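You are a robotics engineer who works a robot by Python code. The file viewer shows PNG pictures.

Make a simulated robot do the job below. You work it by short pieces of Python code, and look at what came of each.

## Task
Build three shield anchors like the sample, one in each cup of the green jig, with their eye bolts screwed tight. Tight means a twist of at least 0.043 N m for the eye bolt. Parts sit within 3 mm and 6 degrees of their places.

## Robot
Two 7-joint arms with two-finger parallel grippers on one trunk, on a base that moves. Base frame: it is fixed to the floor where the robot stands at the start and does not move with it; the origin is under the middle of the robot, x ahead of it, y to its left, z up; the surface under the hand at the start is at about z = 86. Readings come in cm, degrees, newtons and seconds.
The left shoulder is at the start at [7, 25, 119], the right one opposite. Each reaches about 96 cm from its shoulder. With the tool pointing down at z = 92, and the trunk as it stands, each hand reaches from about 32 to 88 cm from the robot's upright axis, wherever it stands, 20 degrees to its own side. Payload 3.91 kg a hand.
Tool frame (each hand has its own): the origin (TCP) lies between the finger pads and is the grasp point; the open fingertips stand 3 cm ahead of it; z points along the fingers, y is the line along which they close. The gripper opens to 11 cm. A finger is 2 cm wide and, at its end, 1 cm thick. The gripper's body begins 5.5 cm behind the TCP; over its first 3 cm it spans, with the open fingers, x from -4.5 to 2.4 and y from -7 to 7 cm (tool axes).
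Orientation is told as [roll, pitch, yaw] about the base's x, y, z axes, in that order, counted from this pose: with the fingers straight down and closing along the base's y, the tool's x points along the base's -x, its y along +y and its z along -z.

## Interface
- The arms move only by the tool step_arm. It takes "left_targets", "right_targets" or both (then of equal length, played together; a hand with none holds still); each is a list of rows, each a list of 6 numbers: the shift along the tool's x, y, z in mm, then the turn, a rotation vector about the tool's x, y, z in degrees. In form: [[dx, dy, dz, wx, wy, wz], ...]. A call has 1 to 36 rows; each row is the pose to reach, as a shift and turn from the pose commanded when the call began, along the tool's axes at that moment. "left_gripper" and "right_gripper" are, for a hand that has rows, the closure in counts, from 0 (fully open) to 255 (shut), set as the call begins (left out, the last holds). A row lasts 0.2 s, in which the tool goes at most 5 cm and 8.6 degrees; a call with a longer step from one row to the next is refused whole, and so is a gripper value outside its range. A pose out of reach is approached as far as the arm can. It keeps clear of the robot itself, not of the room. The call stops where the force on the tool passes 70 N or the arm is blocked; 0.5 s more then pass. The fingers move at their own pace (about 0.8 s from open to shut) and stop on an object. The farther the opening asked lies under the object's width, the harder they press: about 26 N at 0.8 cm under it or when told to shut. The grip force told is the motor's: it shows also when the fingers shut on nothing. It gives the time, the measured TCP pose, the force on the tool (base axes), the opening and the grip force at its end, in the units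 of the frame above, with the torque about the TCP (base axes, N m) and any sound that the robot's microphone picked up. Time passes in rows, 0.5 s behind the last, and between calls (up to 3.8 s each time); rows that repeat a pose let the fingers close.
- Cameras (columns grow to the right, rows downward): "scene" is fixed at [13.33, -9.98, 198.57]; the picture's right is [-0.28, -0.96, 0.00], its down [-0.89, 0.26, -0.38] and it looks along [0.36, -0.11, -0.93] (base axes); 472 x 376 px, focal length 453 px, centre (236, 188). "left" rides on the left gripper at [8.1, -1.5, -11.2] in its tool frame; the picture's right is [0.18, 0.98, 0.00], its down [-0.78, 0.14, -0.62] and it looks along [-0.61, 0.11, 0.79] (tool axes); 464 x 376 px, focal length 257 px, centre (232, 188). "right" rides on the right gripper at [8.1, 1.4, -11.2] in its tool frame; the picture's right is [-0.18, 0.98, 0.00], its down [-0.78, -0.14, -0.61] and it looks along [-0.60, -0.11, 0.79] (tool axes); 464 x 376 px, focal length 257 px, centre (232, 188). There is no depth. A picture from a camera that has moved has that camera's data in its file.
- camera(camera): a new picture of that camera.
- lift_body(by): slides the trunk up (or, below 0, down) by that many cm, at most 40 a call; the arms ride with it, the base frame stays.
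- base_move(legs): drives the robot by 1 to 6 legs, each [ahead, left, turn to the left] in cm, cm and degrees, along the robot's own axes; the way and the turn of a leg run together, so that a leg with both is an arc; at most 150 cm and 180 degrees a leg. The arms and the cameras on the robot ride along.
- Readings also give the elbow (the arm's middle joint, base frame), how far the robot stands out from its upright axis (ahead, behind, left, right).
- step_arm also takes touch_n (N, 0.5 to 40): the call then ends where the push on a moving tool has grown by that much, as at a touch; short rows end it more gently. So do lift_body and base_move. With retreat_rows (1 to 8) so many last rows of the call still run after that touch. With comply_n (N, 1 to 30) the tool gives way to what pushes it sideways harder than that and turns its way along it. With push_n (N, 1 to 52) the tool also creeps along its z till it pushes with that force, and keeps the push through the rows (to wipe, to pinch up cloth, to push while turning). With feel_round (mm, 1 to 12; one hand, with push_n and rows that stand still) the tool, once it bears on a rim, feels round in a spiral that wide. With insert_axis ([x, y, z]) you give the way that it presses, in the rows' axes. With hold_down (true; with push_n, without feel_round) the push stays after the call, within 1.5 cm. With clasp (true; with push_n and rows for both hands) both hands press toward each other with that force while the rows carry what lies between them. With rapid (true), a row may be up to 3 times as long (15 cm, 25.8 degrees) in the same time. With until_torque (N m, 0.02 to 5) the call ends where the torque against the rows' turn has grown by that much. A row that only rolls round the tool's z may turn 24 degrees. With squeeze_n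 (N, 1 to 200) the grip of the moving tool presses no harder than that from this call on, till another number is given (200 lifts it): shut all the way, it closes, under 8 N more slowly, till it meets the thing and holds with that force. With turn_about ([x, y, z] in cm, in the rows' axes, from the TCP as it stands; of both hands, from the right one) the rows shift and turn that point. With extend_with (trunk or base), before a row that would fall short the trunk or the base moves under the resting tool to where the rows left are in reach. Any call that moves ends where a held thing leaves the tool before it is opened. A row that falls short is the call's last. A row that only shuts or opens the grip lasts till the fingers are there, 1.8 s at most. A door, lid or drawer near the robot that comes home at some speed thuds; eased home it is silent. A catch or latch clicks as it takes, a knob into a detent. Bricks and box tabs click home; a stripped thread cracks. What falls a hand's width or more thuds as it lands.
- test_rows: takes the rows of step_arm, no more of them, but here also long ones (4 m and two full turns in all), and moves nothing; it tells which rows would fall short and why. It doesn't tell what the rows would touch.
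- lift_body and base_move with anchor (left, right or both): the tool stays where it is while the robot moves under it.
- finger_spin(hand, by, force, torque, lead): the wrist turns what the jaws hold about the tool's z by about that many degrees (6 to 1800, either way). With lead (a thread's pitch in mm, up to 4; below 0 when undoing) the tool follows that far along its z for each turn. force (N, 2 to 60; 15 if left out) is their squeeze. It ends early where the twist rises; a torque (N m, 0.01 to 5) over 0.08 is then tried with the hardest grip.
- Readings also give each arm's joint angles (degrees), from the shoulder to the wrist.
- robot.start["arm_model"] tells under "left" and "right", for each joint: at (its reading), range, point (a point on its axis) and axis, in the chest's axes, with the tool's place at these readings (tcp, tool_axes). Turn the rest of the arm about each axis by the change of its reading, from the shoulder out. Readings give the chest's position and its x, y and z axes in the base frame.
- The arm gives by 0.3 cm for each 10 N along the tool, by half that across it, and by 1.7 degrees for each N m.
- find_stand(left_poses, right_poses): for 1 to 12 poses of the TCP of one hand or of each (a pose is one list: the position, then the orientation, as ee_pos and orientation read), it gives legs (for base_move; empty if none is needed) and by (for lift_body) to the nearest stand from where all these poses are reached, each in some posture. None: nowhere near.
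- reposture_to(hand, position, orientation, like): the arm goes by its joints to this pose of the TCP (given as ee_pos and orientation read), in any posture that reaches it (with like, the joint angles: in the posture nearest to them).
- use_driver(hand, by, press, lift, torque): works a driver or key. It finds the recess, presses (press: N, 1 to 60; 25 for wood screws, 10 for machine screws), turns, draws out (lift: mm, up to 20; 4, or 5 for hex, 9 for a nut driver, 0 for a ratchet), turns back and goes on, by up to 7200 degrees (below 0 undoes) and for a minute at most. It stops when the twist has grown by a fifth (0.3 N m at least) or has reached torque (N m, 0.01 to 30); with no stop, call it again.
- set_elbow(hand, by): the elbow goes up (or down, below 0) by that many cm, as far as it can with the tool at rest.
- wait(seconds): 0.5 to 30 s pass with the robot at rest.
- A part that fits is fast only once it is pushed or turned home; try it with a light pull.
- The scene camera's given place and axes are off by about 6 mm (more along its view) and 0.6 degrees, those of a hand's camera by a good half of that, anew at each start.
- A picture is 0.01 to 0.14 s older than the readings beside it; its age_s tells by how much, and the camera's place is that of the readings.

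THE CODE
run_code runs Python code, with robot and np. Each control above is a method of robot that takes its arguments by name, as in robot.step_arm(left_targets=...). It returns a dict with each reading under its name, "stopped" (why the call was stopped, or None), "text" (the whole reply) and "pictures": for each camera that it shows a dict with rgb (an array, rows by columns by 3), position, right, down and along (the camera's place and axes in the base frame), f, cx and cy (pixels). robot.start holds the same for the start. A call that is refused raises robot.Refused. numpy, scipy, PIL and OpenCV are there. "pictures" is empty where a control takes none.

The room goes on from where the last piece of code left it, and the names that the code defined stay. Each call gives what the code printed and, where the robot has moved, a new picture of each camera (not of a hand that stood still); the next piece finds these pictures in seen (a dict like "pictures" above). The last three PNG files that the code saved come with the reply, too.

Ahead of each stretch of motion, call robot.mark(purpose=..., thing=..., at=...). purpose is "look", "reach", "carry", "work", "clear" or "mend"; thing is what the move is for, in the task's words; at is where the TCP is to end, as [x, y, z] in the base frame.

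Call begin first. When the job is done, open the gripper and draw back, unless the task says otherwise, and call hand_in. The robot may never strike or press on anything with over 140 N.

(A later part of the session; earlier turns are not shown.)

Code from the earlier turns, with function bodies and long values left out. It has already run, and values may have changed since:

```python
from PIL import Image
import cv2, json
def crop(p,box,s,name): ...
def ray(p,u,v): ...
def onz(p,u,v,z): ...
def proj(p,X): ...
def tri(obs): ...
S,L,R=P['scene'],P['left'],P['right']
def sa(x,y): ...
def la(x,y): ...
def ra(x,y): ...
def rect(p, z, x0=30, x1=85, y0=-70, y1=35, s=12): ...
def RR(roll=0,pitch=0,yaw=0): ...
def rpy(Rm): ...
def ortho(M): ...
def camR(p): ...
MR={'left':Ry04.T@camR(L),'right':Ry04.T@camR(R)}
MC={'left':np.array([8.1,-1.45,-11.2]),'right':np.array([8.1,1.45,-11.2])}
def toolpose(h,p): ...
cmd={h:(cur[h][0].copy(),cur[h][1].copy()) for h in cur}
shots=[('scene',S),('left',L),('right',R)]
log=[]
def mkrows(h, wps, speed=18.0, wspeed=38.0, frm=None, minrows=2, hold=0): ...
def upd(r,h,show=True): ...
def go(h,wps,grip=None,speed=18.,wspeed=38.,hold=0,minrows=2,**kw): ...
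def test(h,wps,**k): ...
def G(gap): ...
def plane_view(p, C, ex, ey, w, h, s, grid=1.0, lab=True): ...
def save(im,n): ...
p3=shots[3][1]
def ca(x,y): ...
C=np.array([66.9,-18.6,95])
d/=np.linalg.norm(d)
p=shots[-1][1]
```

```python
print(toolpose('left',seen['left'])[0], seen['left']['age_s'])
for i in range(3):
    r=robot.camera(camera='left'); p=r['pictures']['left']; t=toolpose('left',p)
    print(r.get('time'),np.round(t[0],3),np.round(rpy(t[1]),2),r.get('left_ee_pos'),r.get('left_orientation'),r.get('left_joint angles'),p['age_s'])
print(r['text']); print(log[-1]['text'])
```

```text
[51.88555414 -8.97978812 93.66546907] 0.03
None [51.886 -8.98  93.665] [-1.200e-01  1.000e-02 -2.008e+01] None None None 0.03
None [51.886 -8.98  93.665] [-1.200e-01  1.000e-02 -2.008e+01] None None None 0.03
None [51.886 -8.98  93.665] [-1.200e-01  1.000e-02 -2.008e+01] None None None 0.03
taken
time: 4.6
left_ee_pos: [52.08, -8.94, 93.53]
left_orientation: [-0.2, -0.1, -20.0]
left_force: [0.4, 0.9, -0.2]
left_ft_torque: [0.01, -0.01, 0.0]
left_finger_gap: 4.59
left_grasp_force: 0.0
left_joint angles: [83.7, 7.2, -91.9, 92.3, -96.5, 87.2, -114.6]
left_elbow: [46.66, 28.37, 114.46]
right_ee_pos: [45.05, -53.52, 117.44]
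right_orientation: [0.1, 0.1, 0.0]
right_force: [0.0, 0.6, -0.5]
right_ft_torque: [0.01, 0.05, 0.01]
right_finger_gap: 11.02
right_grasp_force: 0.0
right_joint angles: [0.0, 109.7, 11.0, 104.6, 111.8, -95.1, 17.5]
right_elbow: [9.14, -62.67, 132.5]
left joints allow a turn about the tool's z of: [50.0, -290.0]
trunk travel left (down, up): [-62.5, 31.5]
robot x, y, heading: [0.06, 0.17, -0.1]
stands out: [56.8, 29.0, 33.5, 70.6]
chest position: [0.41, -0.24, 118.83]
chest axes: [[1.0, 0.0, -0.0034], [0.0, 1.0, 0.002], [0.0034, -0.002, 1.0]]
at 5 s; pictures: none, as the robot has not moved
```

```python
p=robot.camera(camera='right')['pictures']['right']; t=toolpose('right',p)
print(np.round(t[0],3),np.round(rpy(t[1]),2),p['position'],R['position'],p['along'],R['along'])
g=lambda q:cv2.cvtColor(q['rgb'],cv2.COLOR_RGB2GRAY).astype(np.float32)
print(cv2.phaseCorrelate(g(R)[20:190,170:320],g(p)[20:190,170:320]))
for r in log: print(r['right_ee_pos'],r['right_orientation'],r['chest position'])
q=seen['scene']; print(q['position'],q['along'])
```

```text
[ 44.969 -53.465 117.45 ] [0.05 0.06 0.04] [ 36.88 -52.03 128.66] [ 36.84 -52.01 128.67] [ 0.6042 -0.1088 -0.7894] [ 0.605  -0.1095 -0.7887]
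((-0.013660074521169463, 0.1400938015782316), 1.0207315126348424)
[45.0, -53.45, 117.45] [0.1, 0.1, 0.0] [0.4, -0.25, 118.83]
[45.05, -53.52, 117.44] [0.1, 0.1, 0.0] [0.41, -0.24, 118.83]
[ 13.33  -9.98 198.57] [ 0.3637 -0.1067 -0.9254]
at 5 s; pictures: none, as the robot has not moved
```

```python
def zoom(p,box,s,pts=None,gamma=1.0,polys=None,tick=5):
    x0,y0,x1,y1=box
    im=p['rgb']
    if gamma!=1: im=(255*(im/255.)**gamma).astype(np.uint8)
    c=cv2.resize(np.ascontiguousarray(im[y0:y1,x0:x1]),None,fx=s,fy=s,interpolation=cv2.INTER_CUBIC)
    for u in range((x0//tick+1)*tick,x1,tick):
        cv2.line(c,((u-x0)*s,0),((u-x0)*s,8),(0,0,255),1)
        if u%(2*tick)==0: cv2.putText(c,str(u),((u-x0)*s-12,20),0,0.4,(0,0,255),1)
    for v in range((y0//tick+1)*tick,y1,tick):
        cv2.line(c,(0,(v-y0)*s),(8,(v-y0)*s),(0,0,255),1)
        if v%(2*tick)==0: cv2.putText(c,str(v),(10,(v-y0)*s+4),0,0.4,(0,0,255),1)
    if pts is not None:
        for u,v in np.reshape(pts,(-1,2)): cv2.circle(c,(int(round((u-x0)*s-.5)),int(round((v-y0)*s-.5))),2,(255,0,255),-1)
    for pl in polys or []:
        q=np.round(((np.array(pl)-[x0,y0])*s-.5)*16).astype(np.int32)
        cv2.polylines(c,[q],False,(0,255,255),1,cv2.LINE_AA,4)
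    return c
def fingerpts(h,p,gap):
    t,Rt=toolpose(h,p)
    return [proj(p,t+(Rt@np.array([[1,sg*gap/2,-3],[1,sg*gap/2,3],[-1,sg*gap/2,3],[-1,sg*gap/2,-3]]).T).T) for sg in(-1,1)]
p4=shots[4][1]
save(np.hstack([zoom(L,(80,110,150,210),8,gamma=.6,polys=fingerpts('left',L,11)),zoom(L,(300,140,370,240),8,gamma=.6,polys=fingerpts('left',L,11))]),'a.png')
save(np.hstack([zoom(p4,(135,120,205,220),8,gamma=.6,polys=fingerpts('left',p4,4.59)),zoom(p4,(255,135,325,235),8,gamma=.6,polys=fingerpts('left',p4,4.59))]),'b.png')
save(np.hstack([zoom(R,(85,145,155,245),8,gamma=.6,polys=fingerpts('right',R,11.02)),zoom(R,(310,110,380,210),8,gamma=.6,polys=fingerpts('right',R,11.02))]),'c.png')
```

```text
at 5 s; pictures: a.png, b.png, c.png
```

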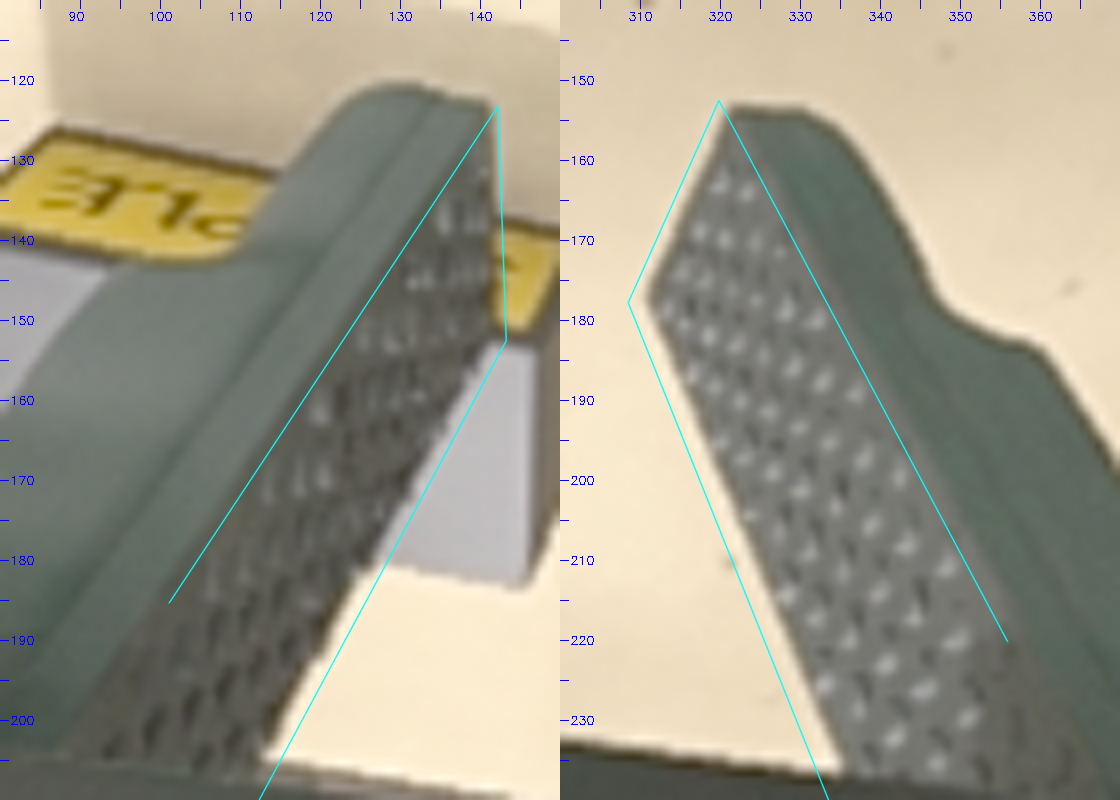

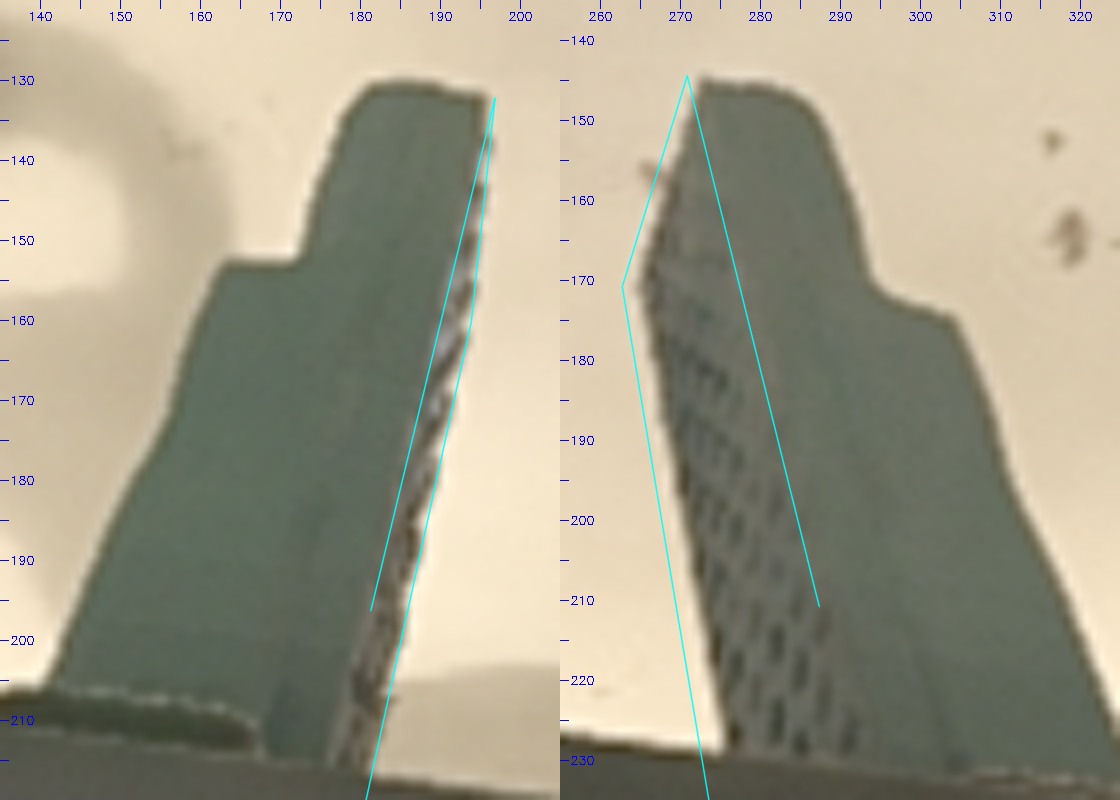

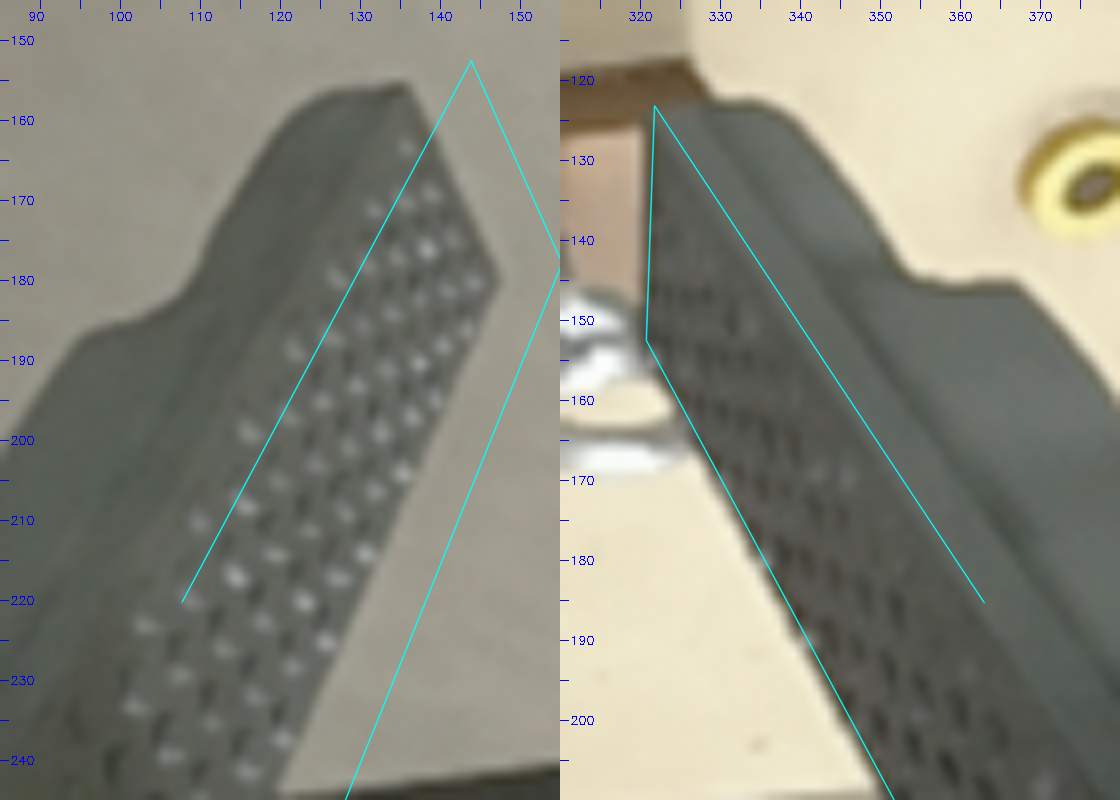

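```python
from scipy import ndimage as ndi
from scipy.optimize import least_squares
def specks(p,z=86,thr=0.045):
    im=p['rgb'].astype(float); g=im.mean(2)
    bg=ndi.median_filter(g,size=11)
    d=ndi.gaussian_filter((bg-g)/np.maximum(bg,1),0.7)
    r,gg,b=[ndi.median_filter(im[...,i],size=11) for i in range(3)]
    wood=(r>140)&(gg>120)&(r>=gg-3)&(b<gg-8)&(b>0.6*r)&(gg>0.78*r)
    wood=ndi.binary_erosion(wood,iterations=3)
    mx=(d==ndi.maximum_filter(d,size=7))&(d>thr)&wood
    out=[]
    for v,u in zip(*np.nonzero(mx)):
        if u<5 or v<5 or u>=g.shape[1]-5 or v>=g.shape[0]-5: continue
        w=d[v-3:v+4,u-3:u+4]; ring=np.abs(d[v-5:v+6,u-5:u+6]).copy(); ring[1:-1,1:-1]=0
        if ring.max()>0.5*d[v,u]: continue
        w=np.maximum(w-0.35*d[v,u],0); vv,uu=np.mgrid[-3:4,-3:4]
        out.append((u+.5+(w*uu).sum()/w.sum(),v+.5+(w*vv).sum()/w.sum(),d[v,u]))
    return np.array(out).reshape(-1,3)
for i in (1,3,4,2):
    p=shots[i][1]; sp=specks(p,thr=0.035)
    print(i,[(tuple(np.round(onz(p,u,v,86)[:2],2)),round(s,2)) for u,v,s in sp].__repr__().replace('np.float64',''))
save(zoom(p4,(0,0,464,220),3,pts=specks(p4,thr=.035)[:,:2],tick=20),'a.png')
save(zoom(p3,(0,0,464,220),3,pts=specks(p3,thr=.035)[:,:2],tick=20),'b.png')
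save(zoom(L,(0,0,464,220),3,pts=specks(L,thr=.035)[:,:2],tick=20),'c.png')
```

```text
1 [(((45.08), (0.48)), (0.05)), (((46.04), (0.91)), (0.13)), (((52.64), (-32.3)), (0.12)), (((49.37), (-3.39)), (0.07)), (((56.41), (-28.73)), (0.12)), (((52.58), (-4.69)), (0.05)), (((55.58), (-6.74)), (0.22)), (((59.62), (-23.23)), (0.15)), (((55.87), (-2.63)), (0.14)), (((60.05), (-12.68)), (0.16)), (((56.53), (17.28)), (0.07)), (((58.27), (11.43)), (0.06)), (((63.26), (-8.08)), (0.05)), (((59.56), (12.98)), (0.16)), (((61.67), (3.65)), (0.04)), (((59.54), (19.83)), (0.07)), (((63.48), (0.06)), (0.15)), (((62.39), (7.75)), (0.24)), (((65.98), (-5.03)), (0.13)), (((59.9), (28.8)), (0.06)), (((65.92), (6.13)), (0.18)), (((66.59), (4.75)), (0.04)), (((74.5), (-36.81)), (0.04)), (((64.79), (25.48)), (0.08)), (((77.77), (-36.57)), (0.1)), (((73.48), (15.25)), (0.04)), (((76.12), (8.75)), (0.07))]
3 [(((56.2), (-28.46)), (0.18)), (((63.03), (-7.97)), (0.14)), (((59.07), (-21.73)), (0.07)), (((59.09), (-23.06)), (0.18)), (((65.79), (-4.86)), (0.31)), (((65.6), (-5.66)), (0.04)), (((59.31), (-30.59)), (0.14)), (((71.98), (-1.87)), (0.04)), (((81.9), (4.07)), (0.06)), (((81.63), (-1.76)), (0.04)), (((81.1), (-12.8)), (0.05)), (((77.46), (-36.3)), (0.07)), (((86.19), (1.83)), (0.04)), (((97.14), (8.03)), (0.05))]
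4 [(((47.64), (-11.06)), (0.12)), (((49.24), (-3.16)), (0.12)), (((49.48), (-6.3)), (0.15)), (((49.65), (-5.59)), (0.11)), (((49.3), (-9.04)), (0.1)), (((52.44), (-4.48)), (0.11)), (((50.42), (-25.47)), (0.06)), (((52.3), (-15.05)), (0.07)), (((55.76), (-2.42)), (0.27)), (((52.93), (-19.5)), (0.08)), (((56.97), (-2.17)), (0.39)), (((57.24), (-1.4)), (0.31)), (((61.51), (3.94)), (0.1)), (((62.34), (8.02)), (0.34)), (((56.25), (-28.63)), (0.19)), (((59.93), (-12.42)), (0.16)), (((63.43), (0.27)), (0.25)), (((59.53), (-30.91)), (0.15)), (((65.87), (6.37)), (0.34)), (((66.57), (5.01)), (0.09)), (((67.96), (8.0)), (0.07))]
2 [(((46.33), (-26.01)), (0.18)), (((44.08), (-40.56)), (0.12)), (((45.55), (-35.61)), (0.31)), (((44.23), (-45.15)), (0.05)), (((46.92), (-39.2)), (0.12)), (((46.19), (-67.11)), (0.1)), (((54.45), (-39.57)), (0.2)), (((66.48), (-56.47)), (0.04)), (((75.64), (-56.51)), (0.05)), (((75.36), (-65.89)), (0.06))]
at 5 s; pictures: a.png, b.png, c.png
```

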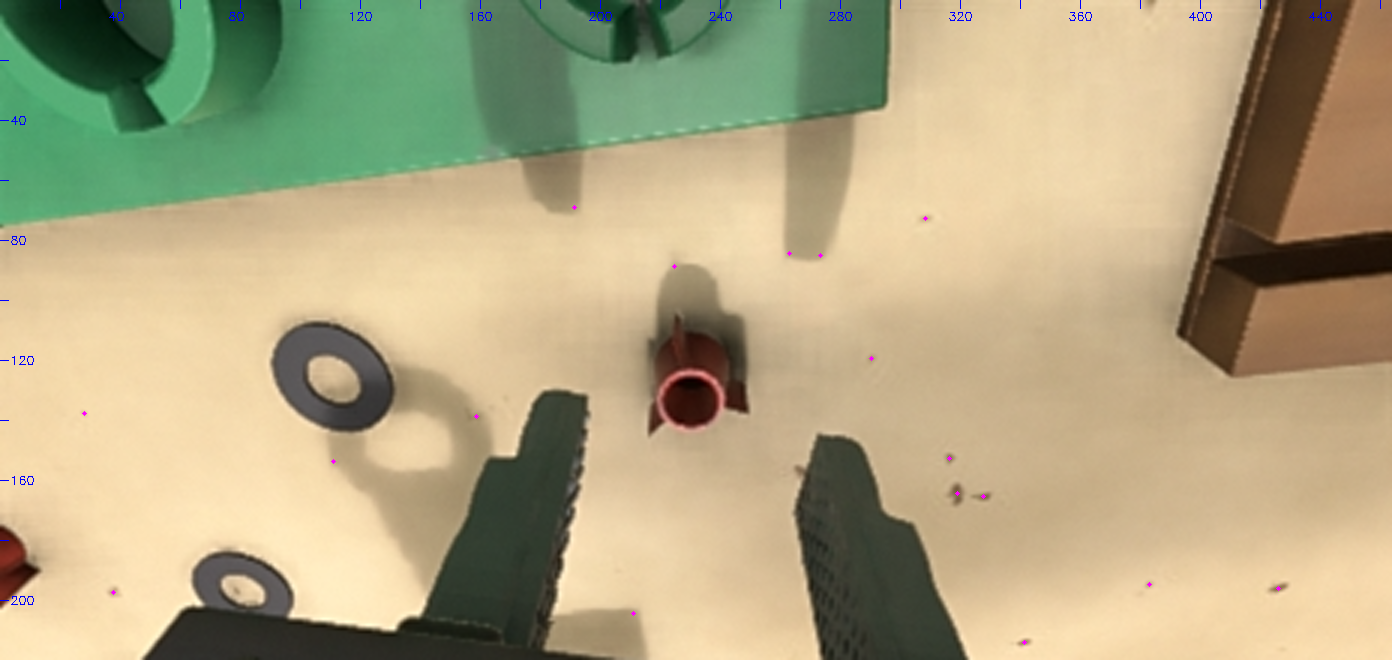

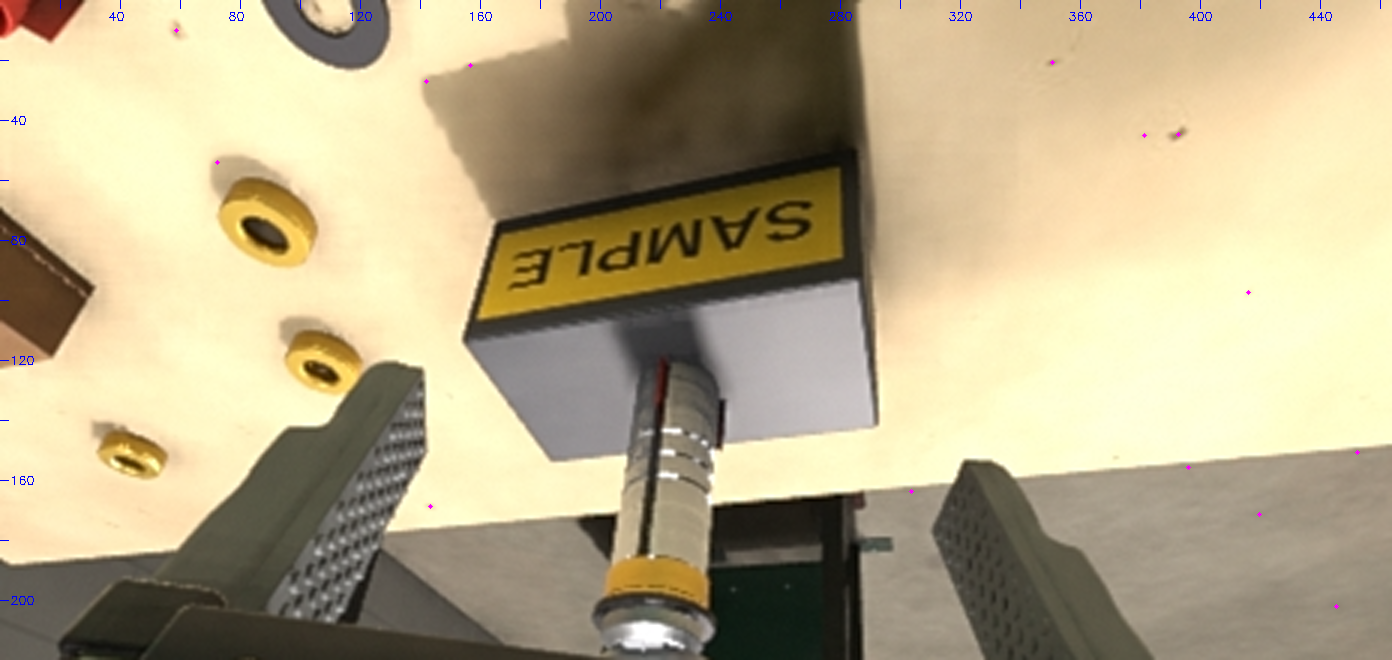

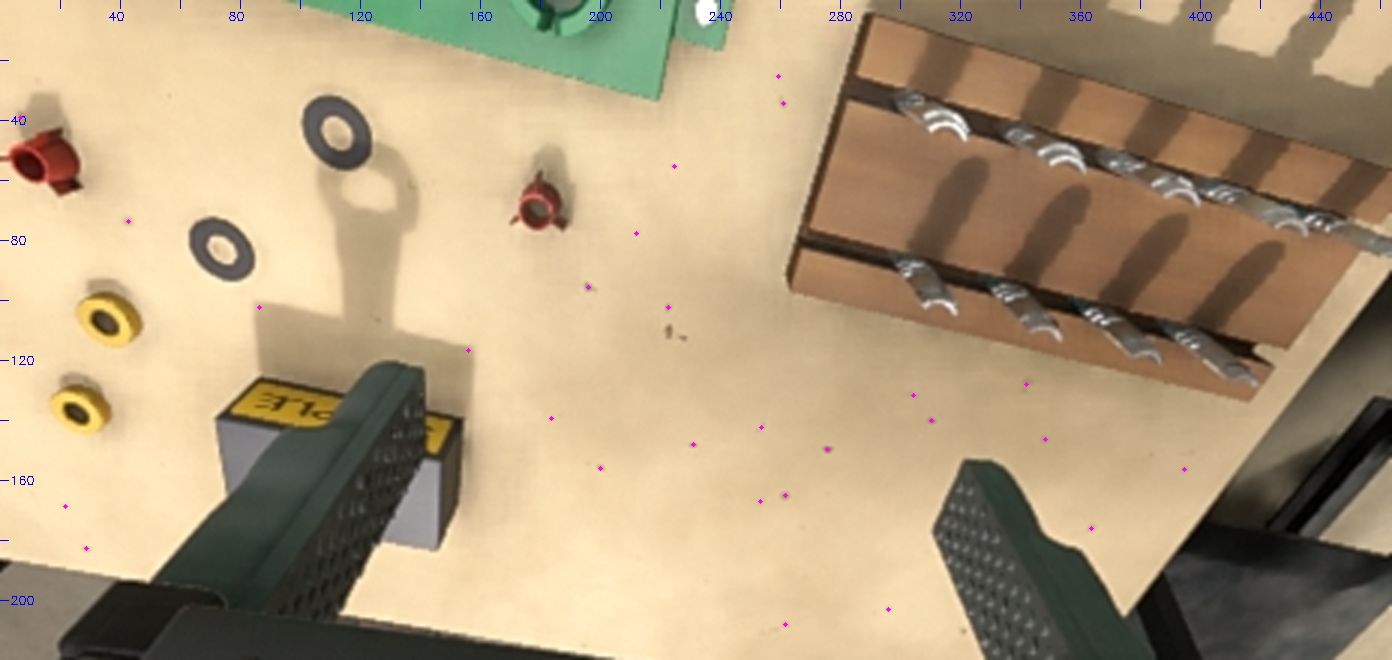

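```python
def circ(c,r,n=48,a0=0,a1=360,Rm=np.eye(3)):
    a=np.radians(np.linspace(a0,a1,n+1)); return np.array(c)+(Rm@np.stack([r*np.cos(a),r*np.sin(a),0*a])).T
def za(x,y): return np.array([140+x/6,20+y/6])
def nutres(v):
    x,y,H,rt,rb,rf,hf,a=v; res=[]
    res+=list(proj(p4,[x,y,86+H])-za(542.5,679))
    c=proj(p4,circ([x,y,86+H],rt)); res+=[np.ptp(c[:,0])-134/6,np.ptp(c[:,1])-126/6]
    c=proj(p4,circ([x,y,86],rb)); res+=[c[:,0].min()-za(470,0)[0],c[:,0].max()-za(621,0)[0],c[:,1].min()-za(0,543)[1]]
    f=lambda k,h:proj(p4,[x+rf*np.cos(np.radians(a+120*k)),y+rf*np.sin(np.radians(a+120*k)),86+h])
    res+=list(f(1,0)-za(515,508))+list(f(0,0)-za(649,640))+list(f(0,hf)-za(657,707))+list(f(2,hf)-za(457,752))
    return res
s=least_squares(nutres,[52,-9,2.5,.75,1,1.45,1.8,70]); print(np.round(s.x,2),np.round(s.fun,1))
def nutpolys(p,c,a,H,rt,rb,rf,hf,Rm=np.eye(3)):
    c=np.array(c,float); out=[circ(c+Rm@[0,0,H],rt,Rm=Rm),circ(c,rb,Rm=Rm)]
    for k in range(3):
        d=np.array([np.cos(np.radians(a+120*k)),np.sin(np.radians(a+120*k)),0])
        out.append(c+(Rm@np.array([d*rb,d*rf,d*rf+[0,0,hf],d*(rb+(rt-rb)*hf/H)+[0,0,hf]]).T).T)
    return [proj(p,o) for o in out]
x,y,H,rt,rb,rf,hf,a=s.x
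save(np.hstack([zoom(p4,(205,95,260,155),12,gamma=.6),zoom(p4,(205,95,260,155),12,gamma=.6,polys=nutpolys(p4,[x,y,86],a,H,rt,rb,rf,hf))]),'a.png')
save(np.hstack([zoom(L,(0,30,40,75),14,gamma=.7),zoom(R,(362,70,402,115),14,gamma=.7)]),'b.png')
save(zoom(p4,(0,0,250,80),5,gamma=.7,tick=10),'c.png')
```

```text
[51.88 -9.07  1.89  0.81  0.97  1.44  1.85 64.44] [ 0.  -0.   0.2 -0.2 -0.1 -0.4 -0.3 -0.  -0.1  0.1  0.4 -0.   0.   0.5
  0. ]
at 5 s; pictures: a.png, b.png, c.png
```

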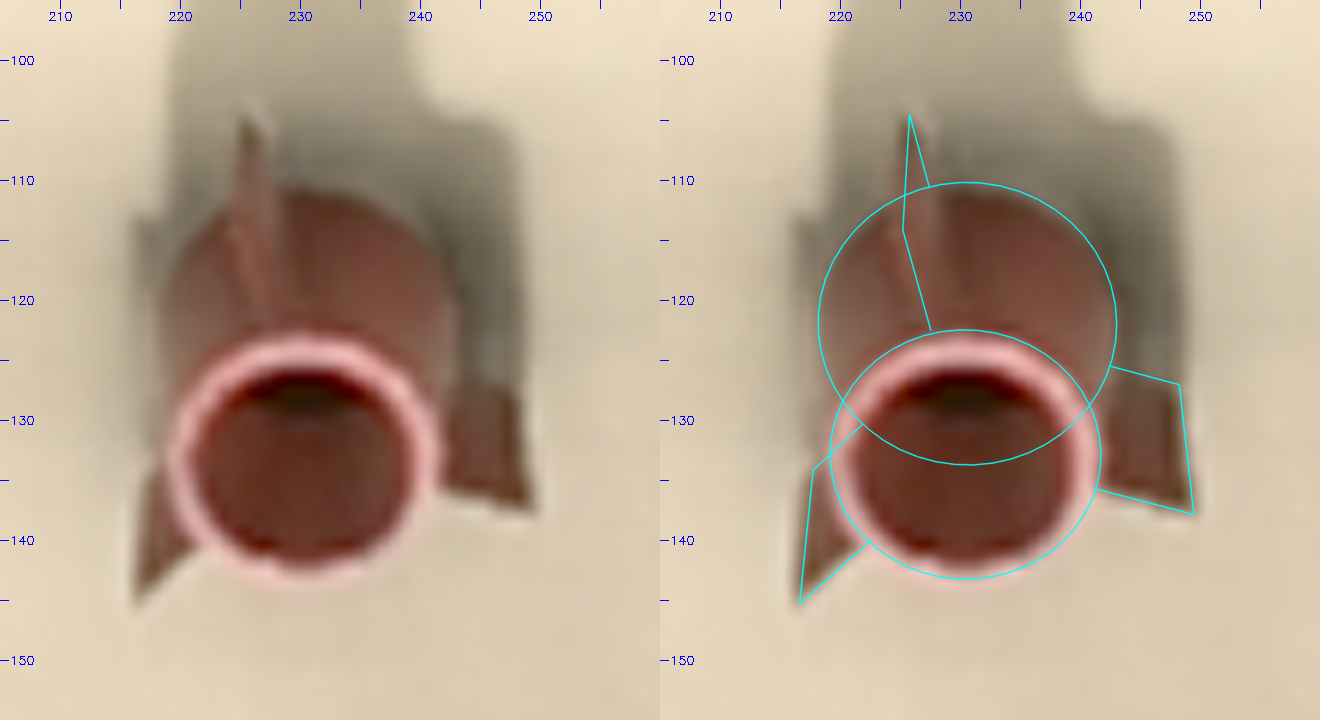

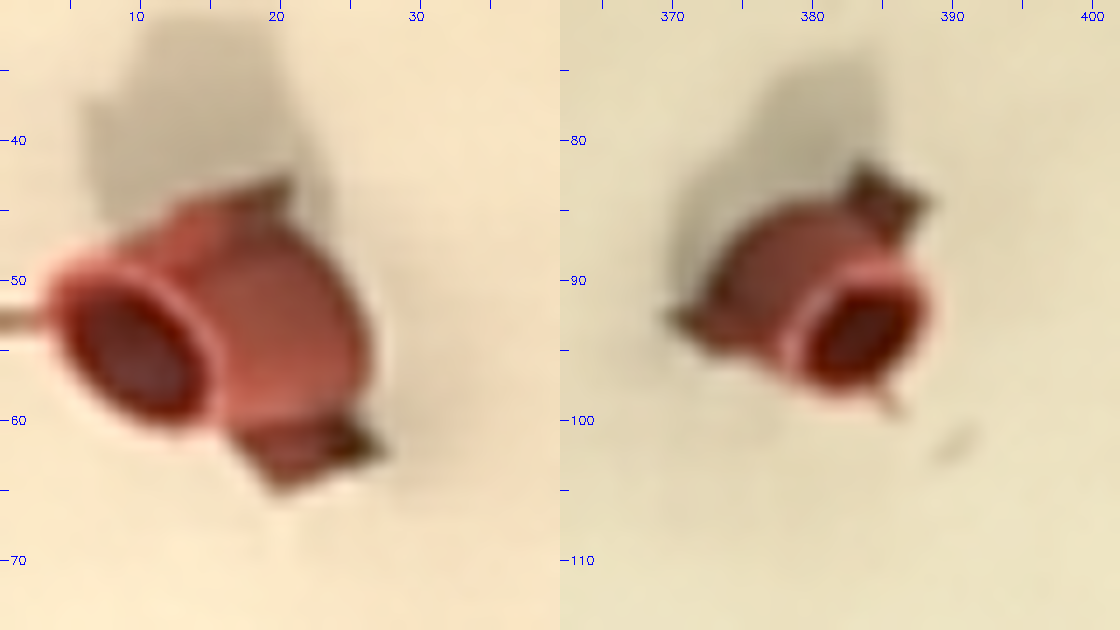

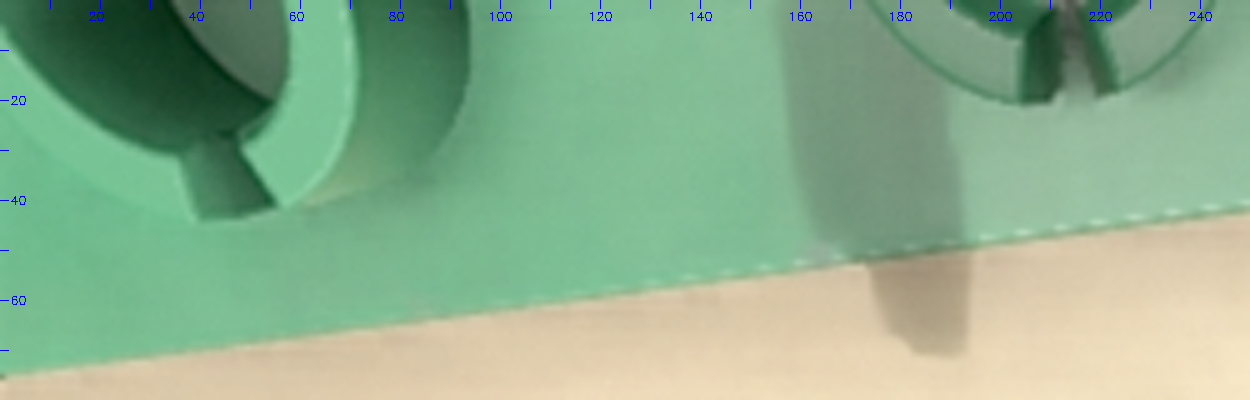

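```python
from scipy.sparse import lil_matrix
CAL={'left':np.zeros(6),'right':np.zeros(6),'scene':np.array([-0.6,1.5,0,0,0,0.]),'zt':86.0,'fw':np.array([0.97,0.06])}
DEV={}
FOBS=[('left',11.0,1,-1,141.3,122.6),('left',11.0,1,1,320.9,153.0),('left',11.0,-1,1,310.7,177.3),('left',4.59,1,-1,196.0,131.8),('left',4.59,1,1,272.4,144.7),('left',4.59,-1,1,264.8,170.7),
      ('right',11.02,1,-1,135.8,155.1),('right',11.02,-1,-1,147.5,180.0),('right',11.02,1,1,320.6,123.0)]
def rv(v): return cv2.Rodrigues(np.radians(np.asarray(v,float)))[0]
def mkcam(pos,Rc,p): return dict(position=pos,right=Rc[:,0],down=Rc[:,1],along=Rc[:,2],f=p['f'],cx=p['cx'],cy=p['cy'],rgb=p.get('rgb'))
def toolcam(h,p=L,m=None):
    m=CAL[h] if m is None else m
    return mkcam(MC[h]+m[:3],rv(m[3:])@MR[h],p)
def cam(i,m=None,d=None):
    h,p=shots[i]; m=CAL[h] if m is None else m
    if h=='scene': return mkcam(p['position']+m[:3],rv(m[3:])@camR(p),p)
    d=DEV.get(i,np.zeros(6)) if d is None else d
    if 'tool' not in p: p['tool']=toolpose(h,p)
    t,Rt=p['tool']; t=t+d[:3]; Rt=rv(d[3:])@Rt
    c=mkcam(t+Rt@(MC[h]+m[:3]),Rt@rv(m[3:])@MR[h],p); c['tool']=(t,Rt); return c
SP={}
MAN=[]   # (name, shot, u, v) free 3D points
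def cluster(ids,tol=0.45):
    LM=[]
    for i in ids:
        if i not in SP: SP[i]=specks(shots[i][1],thr=0.04)
        c=cam(i)
        for u,v,s_ in SP[i]:
            X=onz(c,u,v,CAL['zt'])
            if not(33<X[0]<80 and -69<X[1]<30) or ray(c,u,v)[1][2]>-0.4: continue
            ds=[np.linalg.norm(l['X']-X[:2]) for l in LM]
            if ds and min(ds)<tol:
                l=LM[int(np.argmin(ds))]
                if i not in [o[0] for o in l['obs']]: l['obs'].append((i,u,v)); l['all'].append(X[:2]); l['X']=np.median(l['all'],0)
            else: LM.append(dict(X=X[:2],all=[X[:2]],obs=[(i,u,v)]))
    return [l for l in LM if len(l['obs'])>=2]
def BA(ids,tol=0.45,sd=0.12,sa_=0.12,verbose=True):
    global LMS,PTS
    LM=cluster(ids,tol); hs=[i for i in ids if shots[i][0]!='scene']
    names=sorted({m[0] for m in MAN if m[1] in ids}); 
    X0=[tri([(cam(m[1]),m[2],m[3]) for m in MAN if m[0]==n and m[1] in ids])[0] for n in names]
    x0=np.concatenate([CAL['left'],CAL['right'],CAL['scene'],[CAL['zt']],CAL['fw']]+[DEV.get(i,np.zeros(6)) for i in hs]+[l['X'] for l in LM]+X0)
    o1=21;o2=o1+6*len(hs);o3=o2+2*len(LM); mo={'left':0,'right':6,'scene':12}
    per={i:[(k,u,v) for k,l in enumerate(LM) for (j,u,v) in l['obs'] if j==i] for i in ids}
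    perm={i:[(names.index(m[0]),m[2],m[3]) for m in MAN if m[1]==i] for i in ids}
    def f(x,sp=None):
        res=[];n=0
        def add(r_,cols):
            nonlocal n
            r_=np.ravel(r_); res.append(r_)
            if sp is not None: sp.append((n,len(r_),cols))
            n+=len(r_)
        Lx=x[o2:o3].reshape(-1,2); Px=x[o3:].reshape(-1,3)
        for i in ids:
            h=shots[i][0]; cols=list(range(mo[h],mo[h]+6))
            d=None
            if h!='scene': k=o1+6*hs.index(i); d=x[k:k+6]; cols+=list(range(k,k+6)); add(d/([sd]*3+[sa_]*3),cols)
            c=cam(i,x[mo[h]:mo[h]+6],d)
            if per[i]:
                a=np.array(per[i]); kk=a[:,0].astype(int)
                e=(proj(c,np.c_[Lx[kk],np.full(len(kk),x[18])])-a[:,1:])/0.3
                e=e*(np.sqrt(4*np.log1p((e**2).sum(1)/4)+1e-12)/np.sqrt((e**2).sum(1)+1e-12))[:,None]
                if sp is None: add(e,None)
                else:
                    for j,k in enumerate(kk): add(e[j],cols+[18,o2+2*k,o2+2*k+1])
            for k,u,v in perm[i]: add((proj(c,Px[k])-[u,v])/0.5,cols+[o3+3*k+j for j in range(3)])
        for h,gap,sx,sy,u,v in FOBS:
            add((proj(toolcam(h,L,x[mo[h]:mo[h]+6]),[sx*x[19],sy*(gap/2+x[20]),3.0])-[u,v])/0.35,list(range(mo[h],mo[h]+6))+[19,20])
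        add(x[:18]/([.3]*3+[.35]*3+[.3]*3+[.35]*3+[.7]*3+[.6]*3),list(range(18)))
        add([(x[18]-86)/0.4,(x[19]-1)/0.05,x[20]/0.06],[18,19,20])
        return np.concatenate(res)
    sp=[];r0=f(x0,sp);J=lil_matrix((len(r0),len(x0)),dtype=int)
    for n,k,cols in sp:
        for j in range(n,n+k): J[j,cols]=1
    from scipy.optimize._numdiff import approx_derivative,group_columns
    J=J.tocsr(); grp=group_columns(J); x=x0.copy(); lam=1e-3
    for it in range(15):
        r_=f(x); Jx=approx_derivative(f,x,method='2-point',abs_step=1e-5,sparsity=(J,grp)).toarray(); A=Jx.T@Jx
        for _ in range(8):
            dx=-np.linalg.solve(A+lam*np.eye(len(x)),Jx.T@r_)
            if (f(x+dx)**2).sum()<(r_**2).sum(): x=x+dx; lam/=5; break
            lam*=20
        if np.abs(dx).max()<2e-3: break
    sig=np.sqrt(np.diag(np.linalg.inv(A+1e-6*np.eye(len(x)))))
    CAL.update(left=x[:6],right=x[6:12],scene=x[12:18],zt=x[18],fw=x[19:21])
    for k,i in enumerate(hs): DEV[i]=x[o1+6*k:o1+6*k+6]
    for k,l in enumerate(LM): l['X']=x[o2+2*k:o2+2*k+2]
    LMS=LM; PTS={n:x[o3+3*k:o3+3*k+3] for k,n in enumerate(names)}
    if verbose:
        print('cost',round((f(x)**2).sum(),1),'n',len(r0)-len(x),'LM',len(LM))
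        for h in mo: print(h,np.round(CAL[h],2),'+-',np.round(sig[mo[h]:mo[h]+6],2))
        print('zt',round(x[18],2),round(sig[18],2),'fw',np.round(x[19:21],3))
        for i in hs[-int(verbose if verbose is not True else 8):]: print(' ',i,shots[i][0],len(per[i]),np.round(DEV[i],2))
MAN+=[('w2',0,*sa(433,475)),('w2',1,*la(222,249)),('w2',2,*ra(988,401)),('w2',4,243/3,592/3),('w1',0,*sa(357,609)),('w1',1,*la(337,133)),('w1',4,334/3,378/3),
      ('ftr',3,*ca(122,369)),('ftr',1,*la(217,418)),('ftr',2,*ra(1028,589)),('btl',3,*ca(812,507)),('btl',1,*la(438,548)),('btr',3,*ca(272,568)),('btr',2,*ra(994,706)),
      ('r1',0,*sa(515,368)),('r1',1,*la(107,321)),('r1',2,*ra(825,533)),('r1',3,530/6,467/6),('r3',0,*sa(754,158)),('r3',2,*ra(451,741)),('r3',3,260/6,925/6),
      ('r2',0,*sa(534,266)),('r2',1,*la(78,410)),('r2',3,643/6,742/6),('n3',0,*sa(1012,85)),('n3',2,*ra(150,795)),('n1',1,*la(539,209)),('n1',4,*za(542.5,679))]
BA([1,4,3,2,0]); BA([1,4,3,2,0])
print({k:np.round(v,2).tolist() for k,v in PTS.items()})
```

```text
cost 55.1 n 98 LM 24
left [-0.09 -0.05 -0.   -0.03  0.15 -0.15] +- [0.06 0.05 0.07 0.14 0.2  0.12]
right [-0.24  0.15  0.39 -0.51  0.08  0.14] +- [0.06 0.07 0.07 0.2  0.22 0.14]
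scene [-0.04  0.37  0.02  0.66  0.26 -0.07] +- [0.51 0.44 0.37 0.21 0.26 0.13]
zt 86.16 0.13 fw [0.969 0.077]
  1 left 17 [-0.04  0.05 -0.07  0.04  0.02 -0.02]
  4 left 10 [ 0.07 -0.07 -0.04  0.01  0.    0.01]
  3 left 5 [ 0.03  0.02  0.08 -0.03 -0.02  0.01]
  2 right 6 [-0.05 -0.01  0.02  0.01  0.01  0.04]
cost 67.5 n 102 LM 26
left [-0.09 -0.04 -0.    0.    0.15 -0.15] +- [0.06 0.04 0.07 0.13 0.19 0.12]
right [-0.24  0.15  0.39 -0.51  0.08  0.14] +- [0.06 0.07 0.07 0.2  0.22 0.14]
scene [-0.07  0.29  0.01  0.69  0.25 -0.08] +- [0.51 0.43 0.37 0.2  0.26 0.13]
zt 86.18 0.13 fw [0.968 0.077]
  1 left 19 [-0.04  0.05 -0.08  0.03  0.03 -0.02]
  4 left 10 [ 0.07 -0.08 -0.04  0.01 -0.    0.01]
  3 left 6 [ 0.03  0.02  0.08 -0.04 -0.01  0.01]
  2 right 6 [-0.05 -0.01  0.02  0.01  0.01  0.04]
{'btl': [69.29, -13.03, 91.24], 'btr': [68.94, -23.67, 91.18], 'ftr': [63.35, -23.55, 91.0], 'n1': [51.61, -9.09, 88.58], 'n3': [69.85, -62.62, 87.57], 'r1': [61.23, -30.25, 87.05], 'r2': [66.73, -33.09, 87.11], 'r3': [69.72, -47.07, 87.09], 'w1': [50.62, -18.31, 86.22], 'w2': [56.75, -24.22, 86.38]}
at 5 s; pictures: none, as the robot has not moved
```

```python
c4=cam(4); zt=CAL['zt']
def fitnut(c,obs,x0,zt):
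    # obs: list of (kind,k,u,v)
    def f(v):
        x,y,a=v; res=[]
        for kind,k,u,w in obs:
            if kind=='top': X=[x,y,zt+1.9]
            else: X=[x+1.44*np.cos(np.radians(a+120*k)),y+1.44*np.sin(np.radians(a+120*k)),zt+(1.87 if kind=='ft' else 0)]
            res+=list(proj(c,X)-[u,w])
        return res
    s=least_squares(f,x0); return s.x,np.round(s.fun,1)
nx,e=fitnut(c4,[('top',0,*za(542.5,679)),('fb',1,*za(515,508)),('fb',0,*za(649,640)),('ft',0,*za(657,707)),('ft',2,*za(457,752))],[52,-9,64],zt); print(nx,e,c4['tool'][0])
cmd['left']=c4['tool']
psi=nx[2]-60; tgt=np.array([nx[0]+0.3*np.cos(np.radians(psi)),nx[1]+0.3*np.sin(np.radians(psi)),zt+1.05+3])
robot.mark(purpose="reach",thing="first red cone nut",at=tgt.round(1).tolist())
r=go('left',[(tgt,RR(0,0,psi))],speed=8)
def grip(h,val,n=2,**kw):
    r=robot.step_arm(**{h+'_targets':[[0]*6]*n,h+'_gripper':int(round(val))},**kw); upd(r,h); return r
i=len(shots)-1; c=cam(i)
save(zoom(c,(180,90,290,190),9,gamma=.7,polys=nutpolys(c,[nx[0],nx[1],zt],nx[2],1.9,.81,.97,1.44,1.87)),'a.png')
```

```text
[51.85301158 -9.17392617 64.53729669] [-0.1 -0.  -0.2 -0.6  0.2  0.3  0.1  0.2  0.1  0.2] [51.9510507  -9.05750064 93.62576399]
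#5 t=6.1 left cam-pose [52.17 -9.18 90.11] [0.18 0.12 4.51] read [52.2, -9.11, 89.89] [0.2, 0.1, 4.6] err [ 0.01 -0.03 -0.12] F [0.3, -0.3, -0.6] T [-0.02, -0.01, 0.02] gap 4.59 gf 0.0 stop None
    ["left joints allow a turn about the tool's z of: [80.0, -270.0]"]
at 6 s; pictures: scene, left, a.png
```

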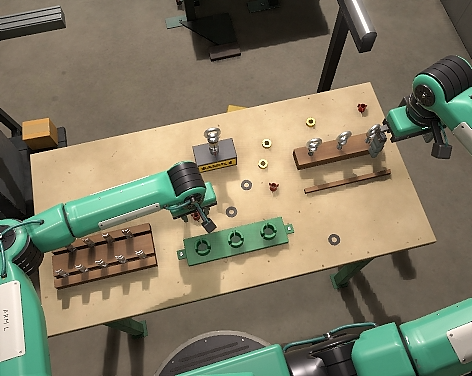

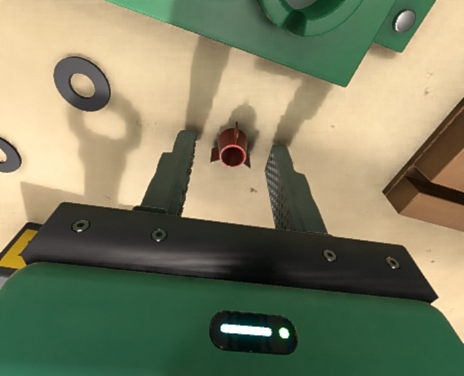

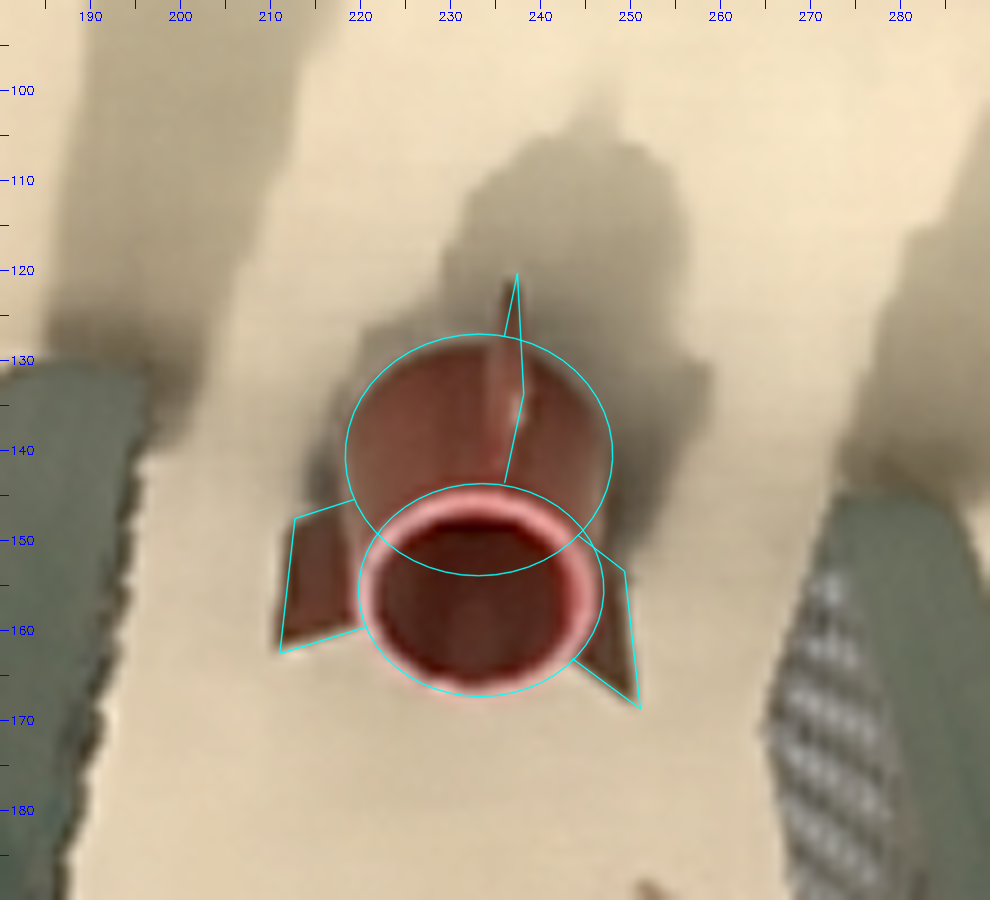

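```python
r=grip('left',255,n=1,squeeze_n=12)
i=len(shots)-1; c=cam(i)
save(zoom(c,(180,90,290,190),9,gamma=.7,polys=nutpolys(c,[nx[0],nx[1],zt],nx[2],1.9,.81,.97,1.44,1.87)),'a.png')
save(zoom(c,(240,0,430,95),7,gamma=.7,tick=10),'b.png')
save(np.vstack([zoom(p4,(165,0,305,45),9,gamma=.7),zoom(p4,(0,0,140,55),9,gamma=.7)]),'c.png')
```

```text
#6 t=7.8 left cam-pose [52.2  -9.04 90.03] [0.47 0.07 4.55] read [52.24, -9.06, 89.91] [0.4, 0.1, 4.7] err [ 0.05  0.11 -0.2 ] F [-0.1, -0.3, 0.5] T [0.0, 0.05, 0.02] gap 2.47 gf 12.5 stop None
at 8 s; pictures: scene, left, a.png, b.png, c.png
```

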